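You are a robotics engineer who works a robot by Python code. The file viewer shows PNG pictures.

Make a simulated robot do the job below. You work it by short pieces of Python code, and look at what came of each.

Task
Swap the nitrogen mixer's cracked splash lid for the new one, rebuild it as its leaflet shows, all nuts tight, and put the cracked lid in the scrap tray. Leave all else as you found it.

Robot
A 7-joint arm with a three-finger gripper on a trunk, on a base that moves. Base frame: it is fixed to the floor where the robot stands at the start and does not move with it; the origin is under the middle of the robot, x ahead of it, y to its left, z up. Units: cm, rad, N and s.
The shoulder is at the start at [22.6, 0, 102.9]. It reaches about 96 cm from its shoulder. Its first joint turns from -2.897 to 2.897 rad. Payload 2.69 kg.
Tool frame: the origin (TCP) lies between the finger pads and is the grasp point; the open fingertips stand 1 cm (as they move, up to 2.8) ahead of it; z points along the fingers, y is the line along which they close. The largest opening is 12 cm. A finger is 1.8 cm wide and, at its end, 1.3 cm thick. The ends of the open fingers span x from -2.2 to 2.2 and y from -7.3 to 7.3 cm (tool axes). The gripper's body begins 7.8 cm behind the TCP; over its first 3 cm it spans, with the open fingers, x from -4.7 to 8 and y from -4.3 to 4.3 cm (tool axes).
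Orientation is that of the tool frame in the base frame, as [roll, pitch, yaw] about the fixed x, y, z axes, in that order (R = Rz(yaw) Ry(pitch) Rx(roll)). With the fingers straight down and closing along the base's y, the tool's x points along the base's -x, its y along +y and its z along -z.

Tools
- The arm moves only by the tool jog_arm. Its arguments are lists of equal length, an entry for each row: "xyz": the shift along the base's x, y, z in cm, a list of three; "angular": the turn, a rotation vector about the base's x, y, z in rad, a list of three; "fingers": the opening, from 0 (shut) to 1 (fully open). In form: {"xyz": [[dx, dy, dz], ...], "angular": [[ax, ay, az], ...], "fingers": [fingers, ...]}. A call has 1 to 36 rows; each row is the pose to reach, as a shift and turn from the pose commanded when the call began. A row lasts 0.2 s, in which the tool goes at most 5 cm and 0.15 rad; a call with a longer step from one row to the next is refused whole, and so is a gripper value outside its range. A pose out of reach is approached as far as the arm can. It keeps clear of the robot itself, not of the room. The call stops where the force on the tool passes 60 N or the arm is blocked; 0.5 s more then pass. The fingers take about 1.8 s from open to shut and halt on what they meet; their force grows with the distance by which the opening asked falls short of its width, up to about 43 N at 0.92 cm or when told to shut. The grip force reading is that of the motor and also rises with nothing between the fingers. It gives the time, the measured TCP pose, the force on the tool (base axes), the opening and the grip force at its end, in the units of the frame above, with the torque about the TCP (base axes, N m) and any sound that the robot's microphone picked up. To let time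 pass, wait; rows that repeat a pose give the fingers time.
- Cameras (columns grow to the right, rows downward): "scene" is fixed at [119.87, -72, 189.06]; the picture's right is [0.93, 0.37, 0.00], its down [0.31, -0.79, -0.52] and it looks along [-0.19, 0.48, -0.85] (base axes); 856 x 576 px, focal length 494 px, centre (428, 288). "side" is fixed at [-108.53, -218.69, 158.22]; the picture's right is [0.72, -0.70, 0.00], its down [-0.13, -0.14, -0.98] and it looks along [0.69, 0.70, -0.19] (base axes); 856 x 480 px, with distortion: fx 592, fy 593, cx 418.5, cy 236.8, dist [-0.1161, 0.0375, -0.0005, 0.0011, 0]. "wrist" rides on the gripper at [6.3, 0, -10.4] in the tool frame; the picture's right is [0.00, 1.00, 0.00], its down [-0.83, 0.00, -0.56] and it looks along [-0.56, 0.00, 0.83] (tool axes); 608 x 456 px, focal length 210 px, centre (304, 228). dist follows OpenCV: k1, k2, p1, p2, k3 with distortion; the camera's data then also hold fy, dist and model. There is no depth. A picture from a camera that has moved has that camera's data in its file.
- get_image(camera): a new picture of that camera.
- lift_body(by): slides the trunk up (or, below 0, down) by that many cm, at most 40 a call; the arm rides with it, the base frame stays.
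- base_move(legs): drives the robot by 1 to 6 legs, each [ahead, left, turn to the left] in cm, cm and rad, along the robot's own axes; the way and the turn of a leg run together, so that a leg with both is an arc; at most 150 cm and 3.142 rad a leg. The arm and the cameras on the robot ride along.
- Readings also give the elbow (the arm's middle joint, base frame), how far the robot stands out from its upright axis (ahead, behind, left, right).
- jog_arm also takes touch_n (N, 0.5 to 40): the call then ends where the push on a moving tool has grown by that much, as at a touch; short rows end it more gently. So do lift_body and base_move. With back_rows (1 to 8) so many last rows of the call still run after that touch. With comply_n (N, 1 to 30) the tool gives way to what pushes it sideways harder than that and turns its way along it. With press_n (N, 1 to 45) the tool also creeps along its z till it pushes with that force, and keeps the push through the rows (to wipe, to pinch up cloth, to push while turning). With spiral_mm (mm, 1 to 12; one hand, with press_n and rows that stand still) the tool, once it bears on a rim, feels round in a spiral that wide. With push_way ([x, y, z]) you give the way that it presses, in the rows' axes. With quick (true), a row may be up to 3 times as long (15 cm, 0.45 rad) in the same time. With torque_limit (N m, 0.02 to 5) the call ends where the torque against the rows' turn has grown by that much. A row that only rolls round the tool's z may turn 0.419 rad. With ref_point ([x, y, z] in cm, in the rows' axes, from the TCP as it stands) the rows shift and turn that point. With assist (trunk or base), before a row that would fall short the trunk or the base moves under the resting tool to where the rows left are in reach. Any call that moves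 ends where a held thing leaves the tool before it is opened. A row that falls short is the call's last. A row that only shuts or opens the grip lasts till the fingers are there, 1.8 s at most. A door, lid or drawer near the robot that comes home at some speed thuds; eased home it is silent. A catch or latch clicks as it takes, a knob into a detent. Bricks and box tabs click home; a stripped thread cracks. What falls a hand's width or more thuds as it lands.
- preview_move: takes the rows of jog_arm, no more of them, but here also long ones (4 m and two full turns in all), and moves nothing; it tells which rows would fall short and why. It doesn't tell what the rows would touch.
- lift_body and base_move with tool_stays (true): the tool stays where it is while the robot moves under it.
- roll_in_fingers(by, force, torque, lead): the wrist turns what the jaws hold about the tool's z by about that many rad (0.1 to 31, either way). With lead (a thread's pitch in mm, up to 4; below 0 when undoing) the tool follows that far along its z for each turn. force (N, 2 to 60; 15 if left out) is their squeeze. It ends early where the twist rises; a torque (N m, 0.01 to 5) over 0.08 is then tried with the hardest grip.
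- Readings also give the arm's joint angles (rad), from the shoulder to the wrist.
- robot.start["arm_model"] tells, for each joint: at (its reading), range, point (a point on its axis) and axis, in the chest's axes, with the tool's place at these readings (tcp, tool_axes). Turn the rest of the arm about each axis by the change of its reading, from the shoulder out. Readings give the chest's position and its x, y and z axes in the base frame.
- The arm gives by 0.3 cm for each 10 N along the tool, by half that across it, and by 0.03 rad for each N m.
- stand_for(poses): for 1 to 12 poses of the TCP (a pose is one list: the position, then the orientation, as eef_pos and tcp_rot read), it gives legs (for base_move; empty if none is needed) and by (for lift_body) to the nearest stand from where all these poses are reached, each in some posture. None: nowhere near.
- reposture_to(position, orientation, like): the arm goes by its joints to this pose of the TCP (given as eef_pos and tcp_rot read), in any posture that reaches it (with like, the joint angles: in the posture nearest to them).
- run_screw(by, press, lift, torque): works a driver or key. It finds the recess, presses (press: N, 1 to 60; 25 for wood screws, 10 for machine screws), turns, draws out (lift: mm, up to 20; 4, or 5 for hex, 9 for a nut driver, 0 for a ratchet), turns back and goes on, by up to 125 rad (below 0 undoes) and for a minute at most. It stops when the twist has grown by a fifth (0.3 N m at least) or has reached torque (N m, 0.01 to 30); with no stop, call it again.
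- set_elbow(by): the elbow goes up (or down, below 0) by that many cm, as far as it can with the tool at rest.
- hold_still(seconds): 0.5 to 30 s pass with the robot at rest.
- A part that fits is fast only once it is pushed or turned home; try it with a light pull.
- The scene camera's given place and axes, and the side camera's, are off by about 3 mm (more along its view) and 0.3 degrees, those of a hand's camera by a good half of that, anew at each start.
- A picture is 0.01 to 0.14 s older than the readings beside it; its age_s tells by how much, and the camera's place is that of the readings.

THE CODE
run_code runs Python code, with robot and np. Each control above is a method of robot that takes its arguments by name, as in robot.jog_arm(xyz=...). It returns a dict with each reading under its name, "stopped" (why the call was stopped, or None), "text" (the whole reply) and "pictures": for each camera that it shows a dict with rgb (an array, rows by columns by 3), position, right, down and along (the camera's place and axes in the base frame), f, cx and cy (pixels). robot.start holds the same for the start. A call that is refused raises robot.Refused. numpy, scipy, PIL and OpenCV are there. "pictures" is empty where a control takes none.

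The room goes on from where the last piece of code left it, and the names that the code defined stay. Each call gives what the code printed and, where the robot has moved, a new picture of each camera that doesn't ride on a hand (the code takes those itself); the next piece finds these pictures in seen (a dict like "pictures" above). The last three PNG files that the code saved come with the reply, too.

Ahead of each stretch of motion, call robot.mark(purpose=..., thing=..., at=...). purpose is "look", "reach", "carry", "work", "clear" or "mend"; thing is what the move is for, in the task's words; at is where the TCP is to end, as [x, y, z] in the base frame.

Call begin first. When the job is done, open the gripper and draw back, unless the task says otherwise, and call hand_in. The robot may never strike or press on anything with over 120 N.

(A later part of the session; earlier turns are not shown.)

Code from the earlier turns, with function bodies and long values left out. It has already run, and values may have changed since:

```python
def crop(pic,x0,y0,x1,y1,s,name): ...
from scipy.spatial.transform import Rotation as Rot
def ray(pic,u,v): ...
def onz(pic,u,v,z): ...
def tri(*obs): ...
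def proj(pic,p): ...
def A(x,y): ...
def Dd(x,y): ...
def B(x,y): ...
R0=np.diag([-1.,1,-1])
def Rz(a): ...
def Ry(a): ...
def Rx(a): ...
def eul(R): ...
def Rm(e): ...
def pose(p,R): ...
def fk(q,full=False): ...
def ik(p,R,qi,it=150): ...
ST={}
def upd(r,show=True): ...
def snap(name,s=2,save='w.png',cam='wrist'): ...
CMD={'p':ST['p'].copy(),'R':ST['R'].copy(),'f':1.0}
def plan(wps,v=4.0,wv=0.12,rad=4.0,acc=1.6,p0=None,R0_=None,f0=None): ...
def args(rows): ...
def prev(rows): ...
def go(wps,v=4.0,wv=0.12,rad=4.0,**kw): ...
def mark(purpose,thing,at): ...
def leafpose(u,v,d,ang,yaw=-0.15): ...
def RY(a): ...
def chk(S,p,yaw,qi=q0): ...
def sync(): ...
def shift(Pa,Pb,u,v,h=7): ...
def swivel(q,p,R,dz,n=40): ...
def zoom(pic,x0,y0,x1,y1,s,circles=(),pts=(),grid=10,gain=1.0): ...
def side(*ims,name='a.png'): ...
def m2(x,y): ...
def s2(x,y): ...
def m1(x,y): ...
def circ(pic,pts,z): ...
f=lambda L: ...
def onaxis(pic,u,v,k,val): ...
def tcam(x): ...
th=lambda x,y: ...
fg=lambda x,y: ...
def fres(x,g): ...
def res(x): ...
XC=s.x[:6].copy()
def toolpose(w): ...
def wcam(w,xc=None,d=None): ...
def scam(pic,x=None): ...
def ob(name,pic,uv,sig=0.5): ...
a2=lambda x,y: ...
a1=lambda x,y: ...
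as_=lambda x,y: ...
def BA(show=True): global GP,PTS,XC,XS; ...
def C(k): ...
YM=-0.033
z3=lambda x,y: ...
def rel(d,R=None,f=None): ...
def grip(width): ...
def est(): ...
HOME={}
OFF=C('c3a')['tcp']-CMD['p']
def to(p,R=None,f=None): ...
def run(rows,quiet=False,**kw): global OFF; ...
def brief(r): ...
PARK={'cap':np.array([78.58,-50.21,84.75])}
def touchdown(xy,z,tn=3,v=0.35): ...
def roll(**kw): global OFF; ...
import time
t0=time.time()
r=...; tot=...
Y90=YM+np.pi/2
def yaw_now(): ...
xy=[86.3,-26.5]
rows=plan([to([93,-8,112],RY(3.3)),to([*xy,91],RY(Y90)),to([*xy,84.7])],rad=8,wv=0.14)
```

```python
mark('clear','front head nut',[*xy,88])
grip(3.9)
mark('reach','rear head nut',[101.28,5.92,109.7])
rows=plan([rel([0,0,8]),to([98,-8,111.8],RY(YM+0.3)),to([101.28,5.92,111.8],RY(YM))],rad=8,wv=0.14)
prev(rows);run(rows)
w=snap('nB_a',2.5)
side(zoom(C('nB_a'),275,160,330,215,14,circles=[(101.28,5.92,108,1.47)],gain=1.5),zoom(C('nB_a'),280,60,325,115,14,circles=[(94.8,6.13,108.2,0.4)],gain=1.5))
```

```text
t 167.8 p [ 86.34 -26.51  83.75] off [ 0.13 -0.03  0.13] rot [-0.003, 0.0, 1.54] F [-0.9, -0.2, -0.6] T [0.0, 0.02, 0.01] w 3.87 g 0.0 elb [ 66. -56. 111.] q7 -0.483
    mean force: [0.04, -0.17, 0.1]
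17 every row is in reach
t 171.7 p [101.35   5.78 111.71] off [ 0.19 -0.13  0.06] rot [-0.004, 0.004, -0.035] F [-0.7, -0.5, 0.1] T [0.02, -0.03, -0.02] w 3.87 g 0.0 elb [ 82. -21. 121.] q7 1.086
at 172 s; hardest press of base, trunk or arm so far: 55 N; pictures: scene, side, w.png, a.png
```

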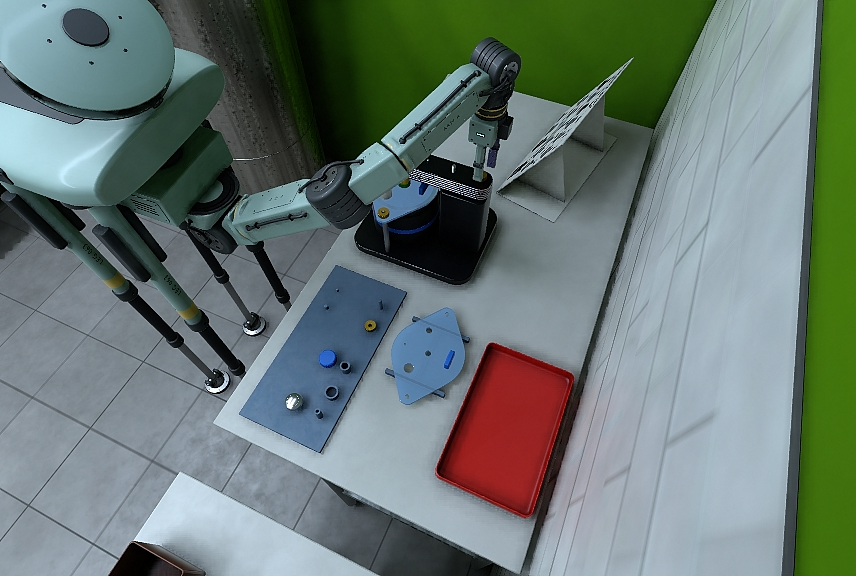

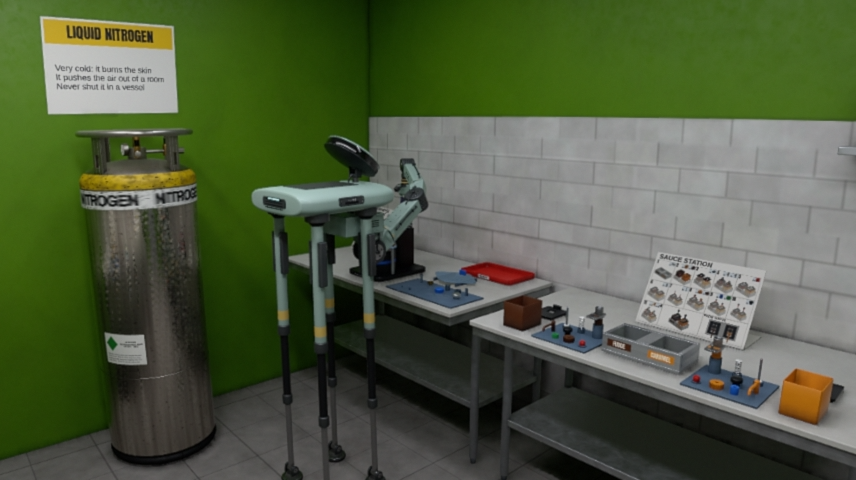

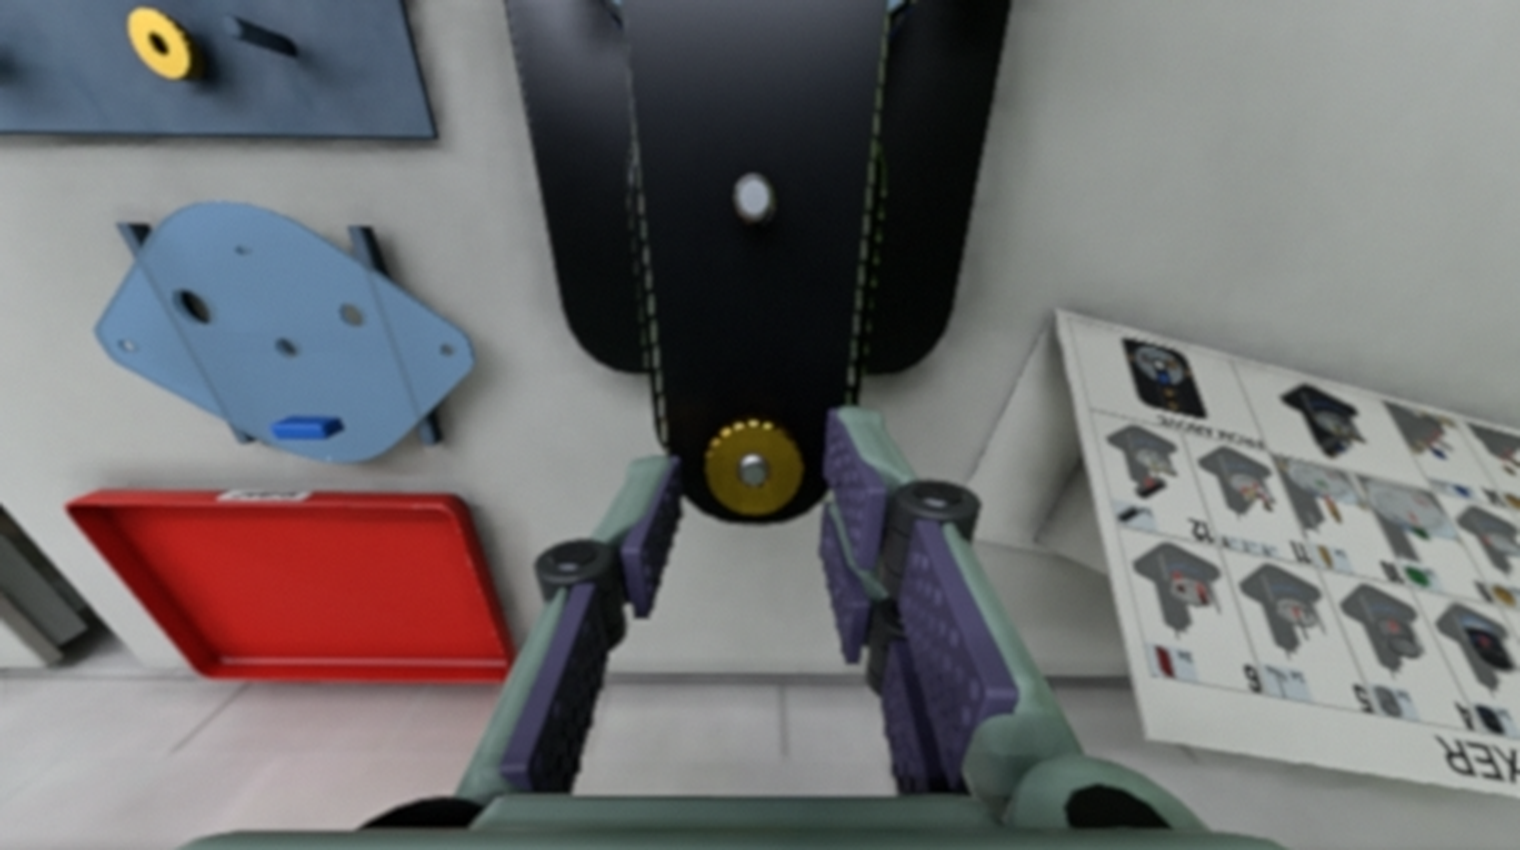

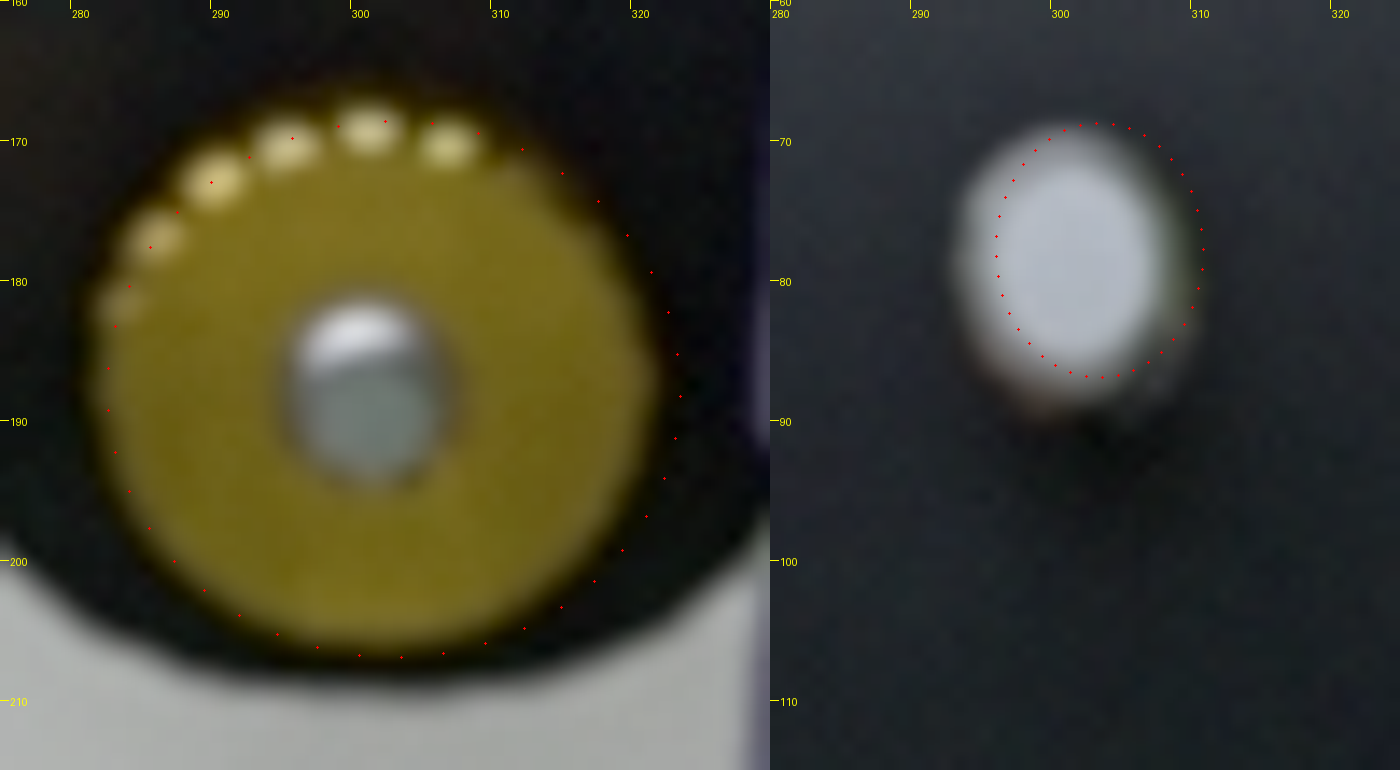

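```python
for k,uv in dict(nA_a=(300.0,189.0),nA_0=(300.6,204.7),nA_1=(302.1,203.9),nA_2=(302.0,203.0),nB_a=(301.6,78.3),knob_a=(302.8,253.8)).items(): ob('studA',k,uv,0.4)
for k,uv in dict(nA_a=(300.1,256.0),nA_1=(302.8,79.6),nA_2=(393.6,132),nB_a=(301.5,189.9)).items(): ob('studB',k,uv,0.5)
W=lambda x,y:(x/2.5,y/2.5)
ob('mc2','nA_a',W(468,259),0.7);ob('mc2','nA_1',W(1030,382),0.7);ob('mc2','nB_a',W(433,136),0.7);ob('mc4','nA_1',W(1422,609),0.7);ob('mc2','nA_p',W(665,766),0.7);ob('mc1','nA_p',W(1161,769),0.7)
ob('mc3','knob_p',W(236,697),0.7);ob('c4','knob_p',W(309,693));ob('c1','knob_p',W(739,670));ob('p3','knob_p',W(1390,714),0.7);ob('p3','nA_p',W(762,738),0.7);ob('p3','nB_a',W(232,27),0.7)
ob('c2','nA_1',W(1442,441),0.6);ob('c1','nA_1',W(1366,444),0.6);ob('c1','knob_a',W(95,295),0.6)
ob('mc2','knob_a',W(496,354),0.7)
t0=time.time();BA();print(time.time()-t0)
tc=tcam(XC);print(proj(tc,[0,0,1.7]),proj(tc,[0,0,3.7]))
c=C('nB_a');print(c['tcp'],PTS['studB']-c['tcp'])
```

```text
XC [-0.1261, 0.1277, -0.0034, -0.0017, -0.0034, -0.0077] XS [0.0209, -0.0947, 0.3569, -0.0007, 0.0034, 0.0022] cost 26.80363992663038
tube [ 79.02   1.38 104.43] [('m2', 0.0), ('S', 0.0)]
nutC [81.43 -4.94 98.45] [('m2', 0.0), ('S', 0.1)]
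nutD [82.21 18.07 98.3 ] [('m2', 0.2), ('S', 0.2), ('m1', 0.1)]
nutA [ 94.83   6.12 108.07] [('m2', 0.0), ('S', 0.1)]
knob [ 88.39   6.35 108.24] [('m2', 0.1), ('S', 0.2)]
cap [ 81.83   6.56 107.37] [('m2', 0.0), ('S', 0.1)]
probe [75.83  6.69 98.55] [('m2', 0.2), ('m1', 0.4)]
crack [74.69 10.16 96.97] [('m2', 0.1), ('m1', 0.1)]
crack2 [74.88  3.04 96.93] [('m2', 0.0), ('S', 0.0)]
funnel [ 79.7   12.16 101.02] [('m2', 0.4), ('m1', 0.6)]
mc1 [ 69.65 -12.99  80.5 ] [('m2', 0.2), ('m1', 0.2), ('S', 0.5), ('nA_p', 0.3)]
mc2 [ 90.4  -13.77  80.55] [('m2', 0.3), ('S', 0.4), ('nA_a', 0.2), ('nA_1', 0.6), ('nB_a', 0.3), ('nA_p', 0.4), ('knob_a', 0.1)]
mc3 [ 88.71 -57.55  80.54] [('m2', 0.3), ('S', 0.2), ('knob_p', 0.3)]
p1 [ 73.84 -20.06  80.8 ] [('m2', 0.1), ('m1', 0.1), ('S', 0.1)]
c1 [ 85.52 -38.52  82.98] [('m2', 0.3), ('m1', 0.2), ('S', 0.1), ('c3a', 0.4), ('c3b', 0.0), ('knob_p', 0.2), ('nA_1', 1.2), ('knob_a', 0.2)]
c2 [ 85.32 -45.07  82.12] [('m2', 0.2), ('m1', 0.1), ('S', 0.3), ('nA_1', 0.8)]
c4 [ 85.11 -50.52  83.9 ] [('m2', 0.6), ('S', 0.4), ('c3a', 0.0), ('c3b', 0.1), ('knob_p', 0.1)]
p3 [ 86.27 -20.47  84.45] [('m2', 0.6), ('S', 0.4), ('knob_p', 0.3), ('nA_p', 0.4), ('nB_a', 0.3)]
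mc4 [ 67.89 -56.76  80.5 ] [('c3a', 0.0), ('S', 0.2), ('nA_1', 0.1)]
studA [ 94.72   6.07 108.37] [('nA_a', 0.1), ('nA_0', 0.1), ('nA_1', 0.3), ('nA_2', 0.5), ('nB_a', 0.1), ('knob_a', 0.2)]
studB [101.17   5.85 108.24] [('nA_a', 0.2), ('nA_1', 0.4), ('nA_2', 0.6), ('nB_a', 0.1)]
10.341662645339966
[300.95 202.4 ] [301.24 189.73]
[101.27   5.82 111.69] [-0.11  0.03 -3.45]
at 172 s; hardest press of base, trunk or arm so far: 55 N; pictures: none, as the robot has not moved
```

```python
OFF=C('nB_a')['tcp']-CMD['p']
def undo(name):
    tot=0
    for i in range(4):
        r=roll(by=-31,force=20,lead=-1.25,**(dict(torque=1.5) if i==0 else {}))
        tot+=-r.get('fingers rolled',0);print('total',tot)
        if r['width']<3.3 or r['stopped'] or 'stopped' in r['text']: break
    if r['width']<3.3: CMD['f']=0.0
    return r
go([to([101.17,5.85,109.72])],v=2)
snap('nB_0',save=None)
mark('work','rear head nut',ST['pm'])
r=undo('nB')
w=snap('nB_3',2.5)
```

```text
t 172.7 p [101.28   5.93 109.75] off [ 0.17 -0.1   0.03] rot [-0.001, 0.004, -0.033] F [0.5, -0.2, 0.5] T [-0.01, -0.01, -0.02] w 3.87 g 0.1 elb [ 83. -22. 120.] q7 1.117
t 244.5 p [101.21   5.9  110.11] off [ 0.17 -0.1   0.03] rot [0.009, -0.003, -2.651] F [0.8, 0.4, -0.5] T [0.01, -0.02, 0.0] w 3.8 g 0.1 elb [ 84. -22. 118.] q7 -2.51
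    mean force: [-0.16, 0.17, 0.13]
    fingers rolled: -19.373
    strokes: 7
total 19.373
t 285.5 p [101.27   5.93 110.75] off [ 0.17 -0.1   0.03] rot [0.015, 0.003, -2.654] F [0.0, 1.1, 0.1] T [0.03, 0.01, 0.0] w 2.51 g 42.5 elb [ 84. -22. 118.] q7 -2.515
    fingers rolled: -9.425
    strokes: 4
    stopped: it has come off its thread and is still held
total 28.798000000000002
at 286 s; hardest press of base, trunk or arm so far: 55 N; pictures: scene, side, w.png
```

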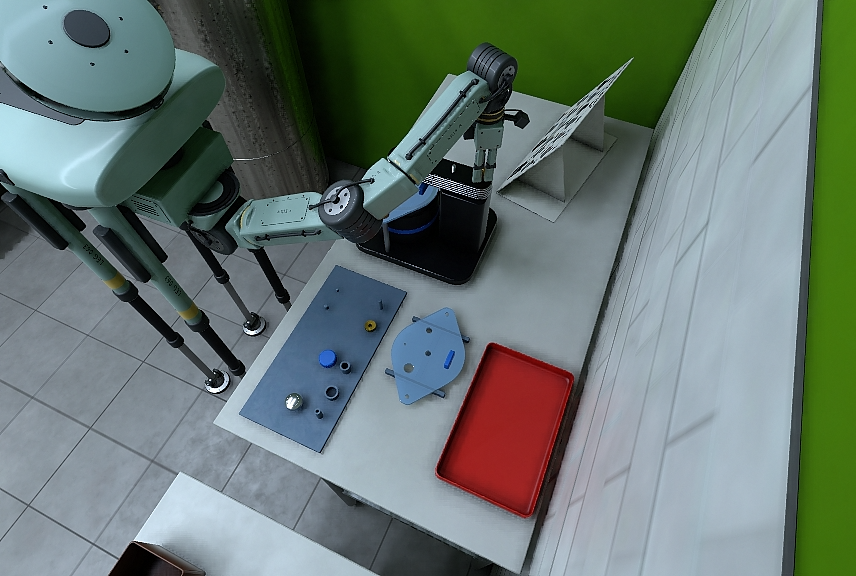

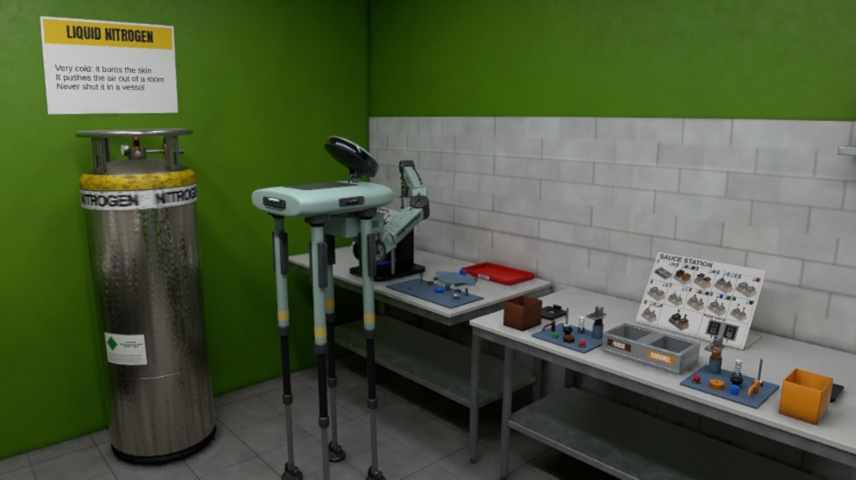

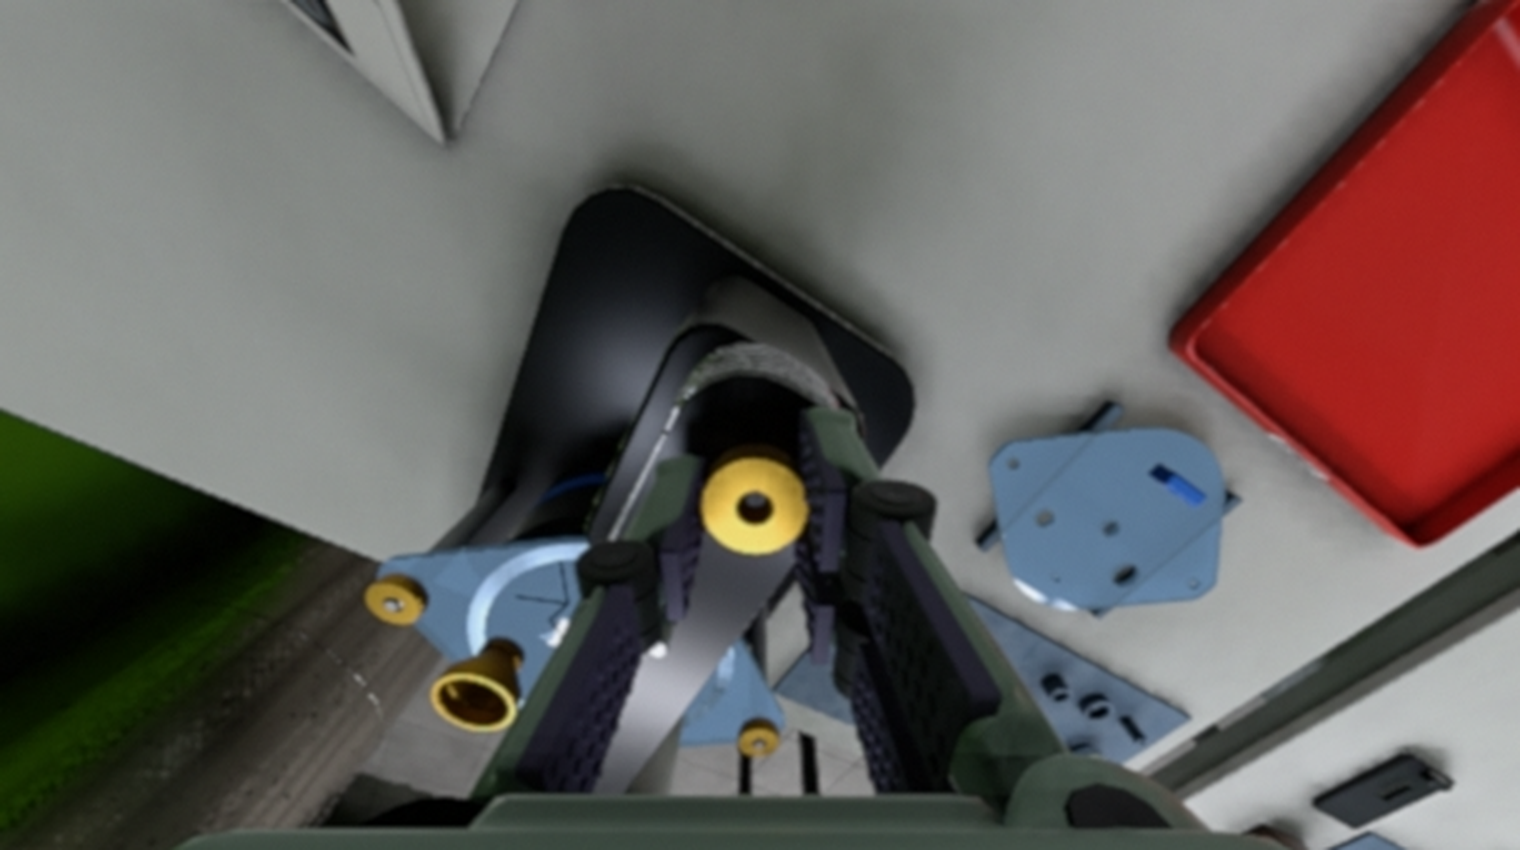

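```python
CMD['R']=RY(-2.654)
xy=[86.3,-32.5]
mark('carry','rear head nut',[*xy,83.8])
go([rel([0,0,1.4])],v=1,touch_n=10)
rows=plan([to([98.5,-8,111.8],RY(3.1)),to([*xy,91],RY(Y90)),to([*xy,84.6])],rad=8,wv=0.14);prev(rows)
if not ST['r']['stopped']:
    run(rows)
    touchdown(xy,83.0)
    PARK['nB']=CMD['p']+OFF
w=snap('nB_p',2.5)
```

```text
t 286.8 p [101.11   5.94 112.14] off [ 0.11 -0.1   0.03] rot [0.015, 0.003, -2.654] F [0.4, -0.1, -1.2] T [-0.01, 0.02, 0.0] w 2.51 g 42.8 elb [ 83. -21. 119.] q7 -2.543
19 every row is in reach
t 291.0 p [ 86.32 -32.44  84.73] off [ 0.12 -0.06  0.12] rot [-0.008, 0.011, 1.54] F [-0.4, 0.0, 0.0] T [0.0, 0.03, 0.01] w 2.51 g 42.8 elb [ 61. -58. 110.] q7 -0.654
t 292.6 p [ 86.22 -32.58  83.96] off [ 0.12 -0.06  0.12] rot [-0.006, 0.009, 1.54] F [0.7, 0.8, 1.0] T [0.01, 0.02, -0.01] w 2.51 g 42.9 elb [ 61. -58. 109.] q7 -0.653
    stopped in row 6: the force on the tool changed by as much as was asked; the commanded pose now lies on the row's line, as far along as the tool got
at 293 s; hardest press of base, trunk or arm so far: 55 N; pictures: scene, side, w.png
```

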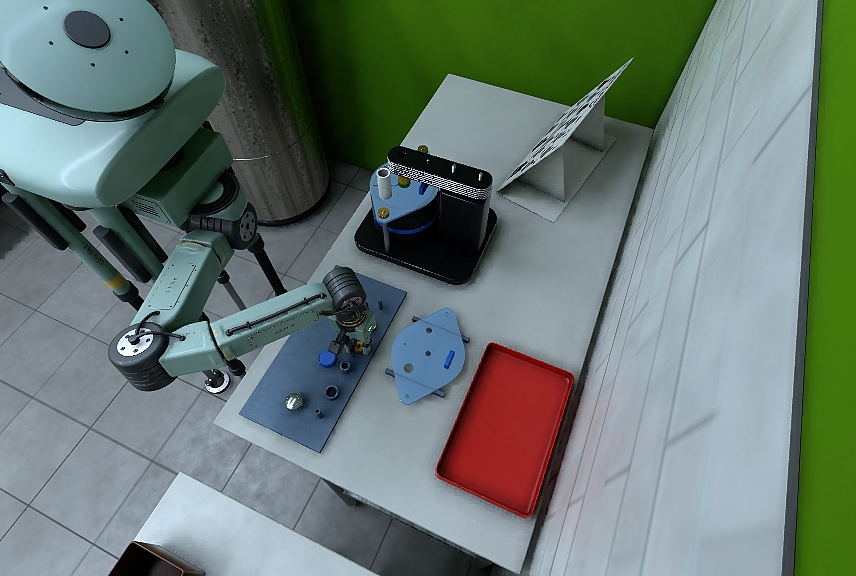

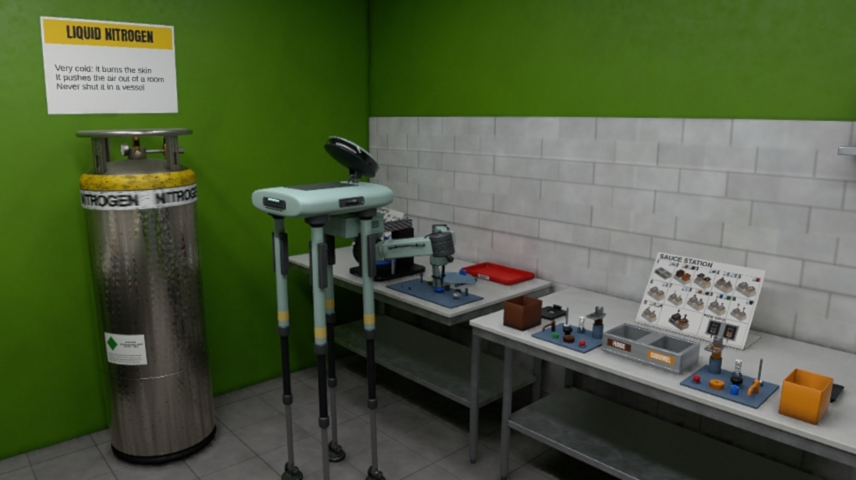

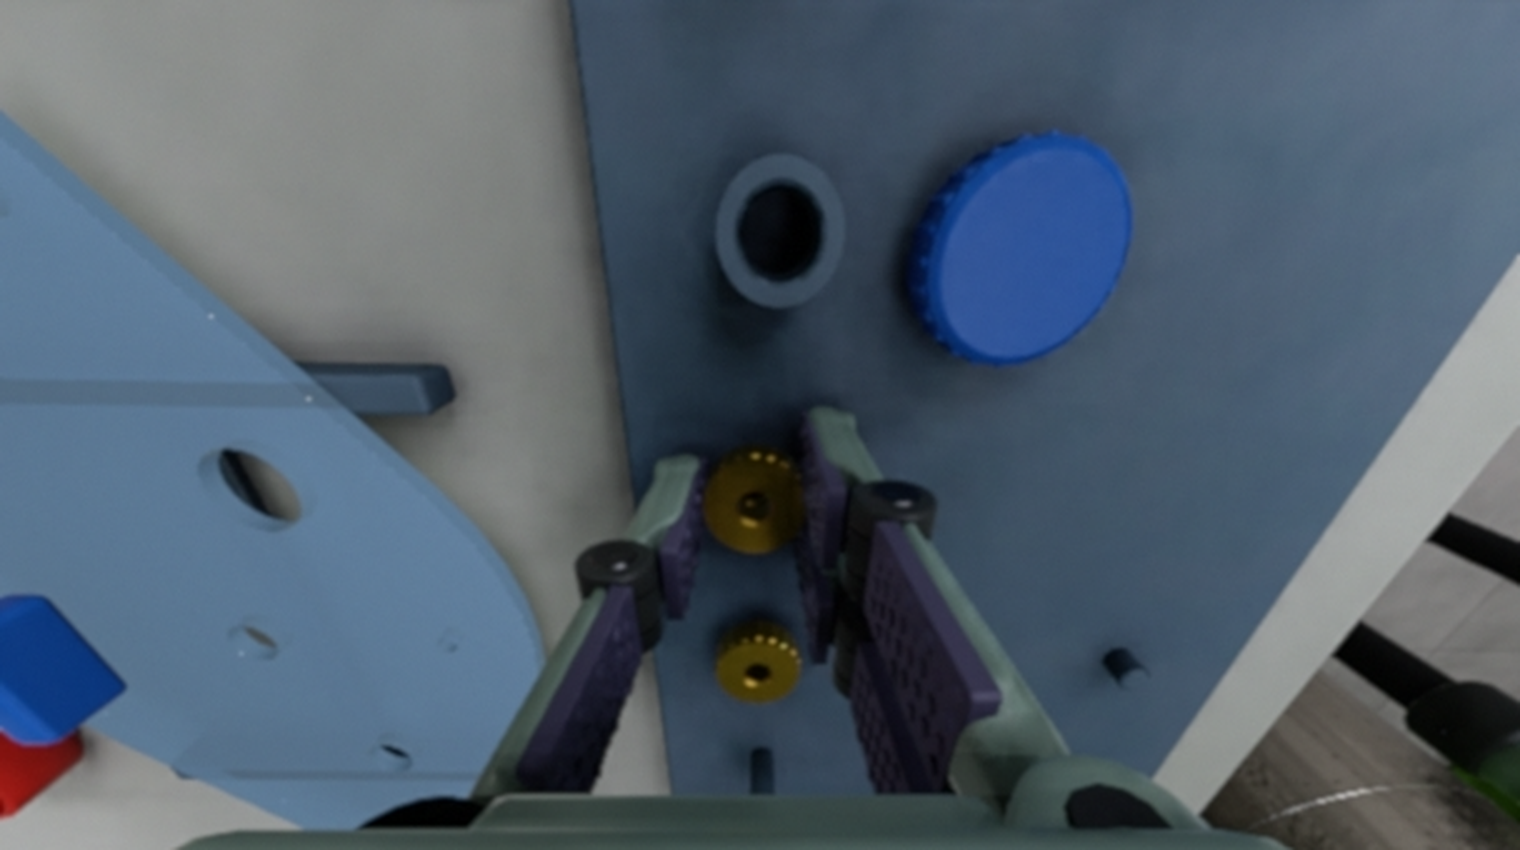

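```python
mark('clear','rear head nut',[*xy,88])
grip(3.9)
CMD['R']=ST['Rm'].copy()
YM=-0.034;Y90=YM+np.pi/2
mark('reach','mixer head',[91.5,6.18,106.6])
rows=plan([rel([0,0,8]),to([91,-9,111.6],RY(YM+0.3),6.5/12),to([91.5,6.18,111.3],RY(YM),7/12)],rad=8,wv=0.14)
prev(rows);run(rows)
w=snap('hd_a',2.5)
c=C('hd_a')
zoom(c,230,0,380,300,4.5,circles=[(94.72,6.07,108.35,0.4),(101.17,5.85,108.35,0.4),(81.8,6.52,106.7,0.95),(88.3,6.29,107.4,0.25)],pts=[(x,6.18-0.034*(x-91.5)+s*2.7,106.7) for x in (83,86,90,95,99) for s in(-1,1)],gain=2).save('a.png')
```

```text
t 293.4 p [ 86.22 -32.58  83.96] off [ 0.09 -0.09  0.12] rot [-0.006, 0.009, 1.54] F [0.0, -0.7, -0.8] T [0.01, -0.01, -0.03] w 3.94 g 0.0 elb [ 61. -58. 109.] q7 -0.653
    mean force: [-0.25, -0.21, 0.14]
18 every row is in reach
t 297.5 p [ 91.46   6.1  111.23] off [ 0.07 -0.15  0.07] rot [-0.004, 0.006, -0.032] F [0.1, 0.3, -0.5] T [0.01, -0.03, -0.02] w 6.99 g 0.0 elb [ 82. -26. 122.] q7 1.395
at 297 s; hardest press of base, trunk or arm so far: 55 N; pictures: scene, side, w.png, a.png
```

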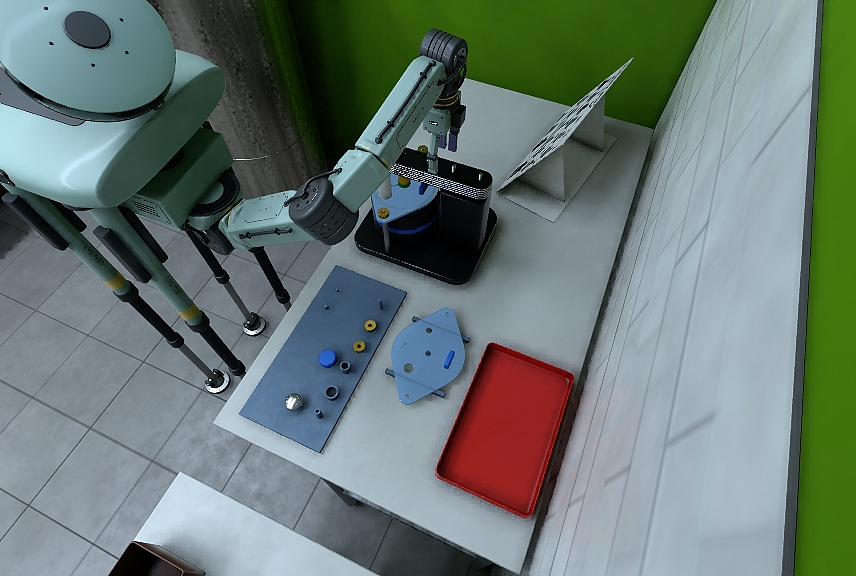

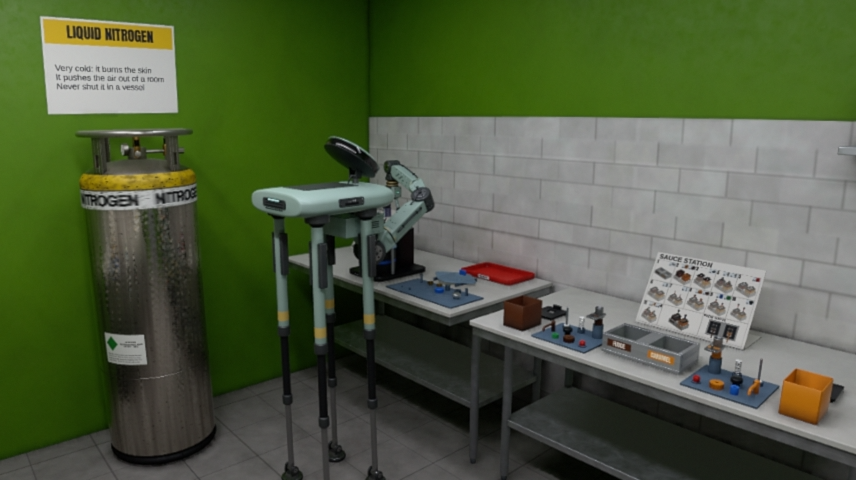

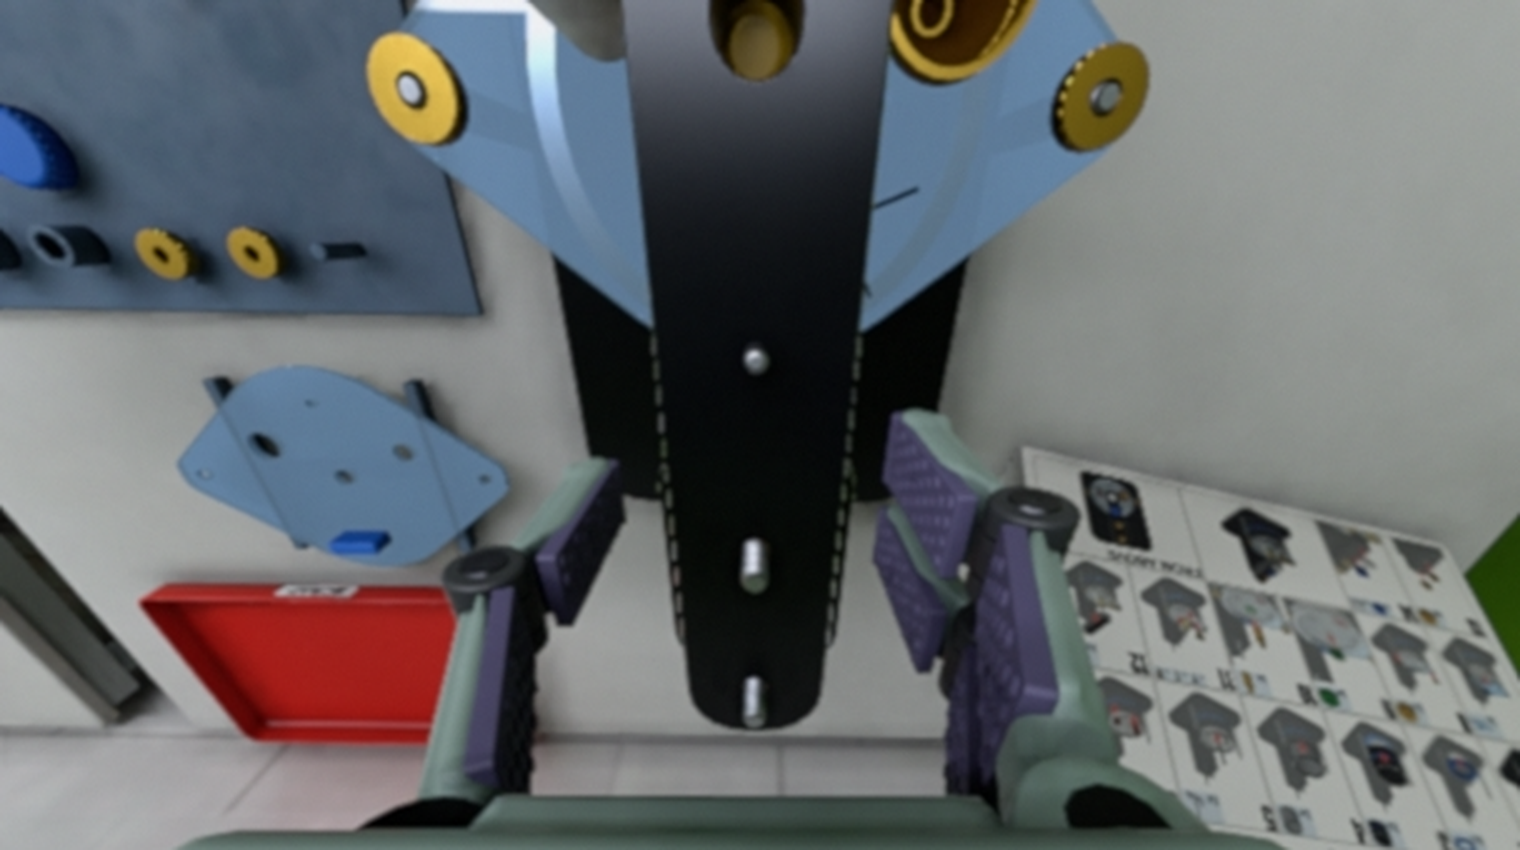

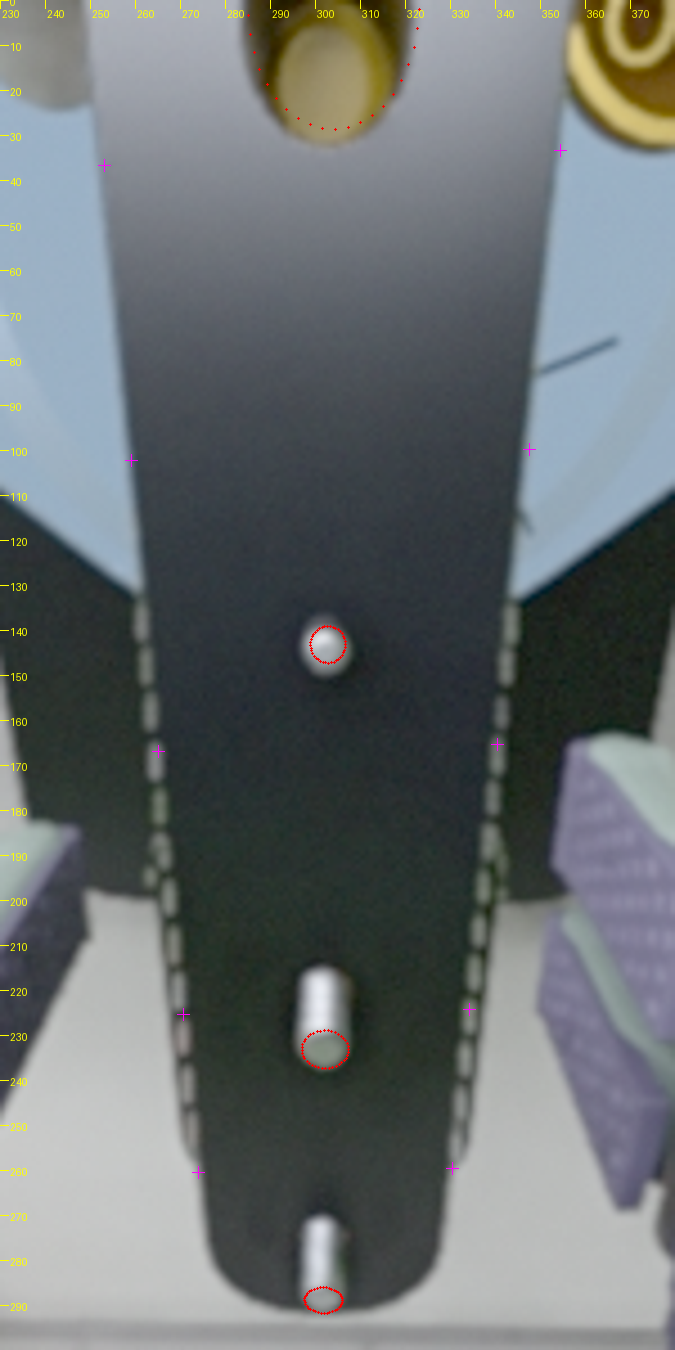

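```python
def fixR(a=0.7):
    """take the measured tilt into the commanded orientation, so that the next move levels the tool"""
    d=Rot.from_matrix(ST['Rm']@CMD['R'].T).as_rotvec()*a
    CMD['R']=Rot.from_rotvec(d).as_matrix()@CMD['R']
fixR()
go([to([91.5,6.16,106.6],RY(YM),6.4/12)],v=2.5)
grip(0)
w=snap('hd_g',2.5);HOME['head']=(ST['pm'].copy(),ST['Rm'].copy())
```

```text
t 299.0 p [ 91.56   6.22 106.53] off [ 0.09 -0.13  0.05] rot [0.002, -0.003, -0.032] F [-0.5, -0.1, 0.5] T [-0.02, -0.03, 0.04] w 6.45 g 0.2 elb [ 83. -28. 120.] q7 1.433
t 299.9 p [ 91.48   6.16 106.56] off [ 0.07 -0.13  0.04] rot [-0.001, -0.006, -0.029] F [-0.1, 1.0, -1.0] T [-0.23, -0.11, 0.0] w 5.61 g 42.9 elb [ 82. -27. 120.] q7 1.435
    mean force: [0.27, 0.46, 0.07]
at 300 s; hardest press of base, trunk or arm so far: 55 N; pictures: scene, side, w.png
```

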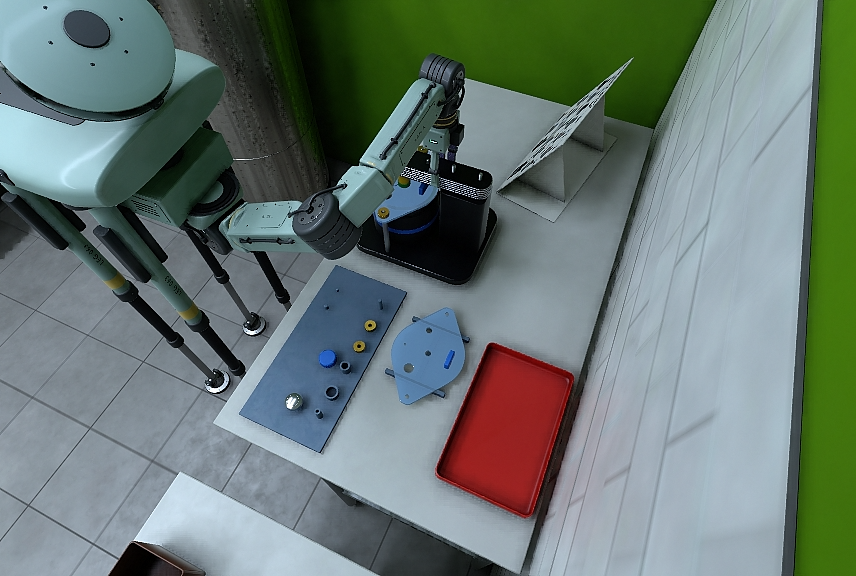

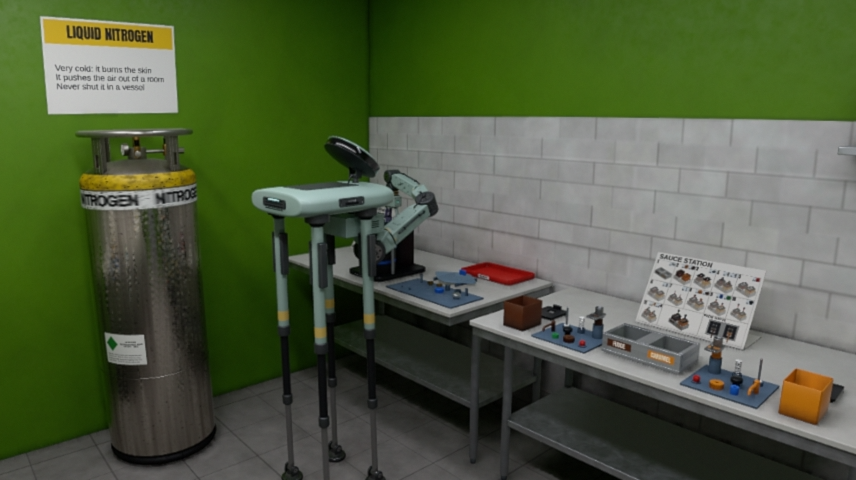

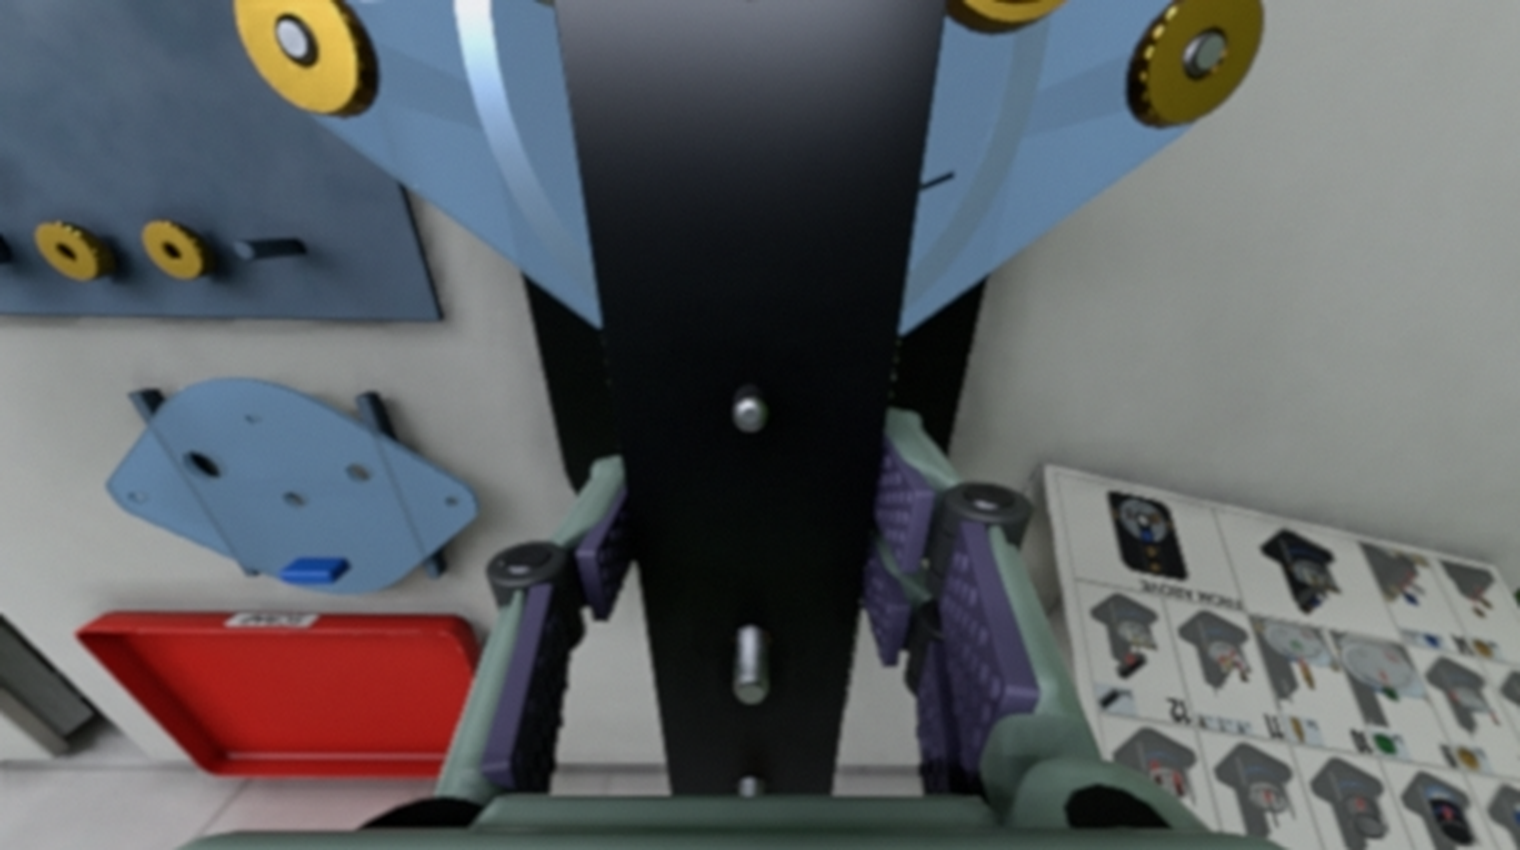

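```python
mark('work','mixer head',ST['pm']+[0,0,6.2])
rows=plan([rel([0,0,6.2])],v=0.6);prev(rows)
run(rows,touch_n=28)
w=snap('hd_up',2.5)
s_=robot.get_image(camera='scene')['pictures']['scene'];zoom(s_,365,110,510,230,9,gain=1.5).save('a.png')
```

```text
13 every row is in reach
t 303.2 p [ 91.62   6.26 112.76] off [ 0.07 -0.13  0.04] rot [0.001, -0.004, -0.029] F [0.3, 0.9, -8.5] T [-0.01, -0.05, 0.01] w 5.61 g 42.5 elb [ 82. -25. 122.] q7 1.379
at 303 s; hardest press of base, trunk or arm so far: 55 N; pictures: scene, side, w.png, a.png
```

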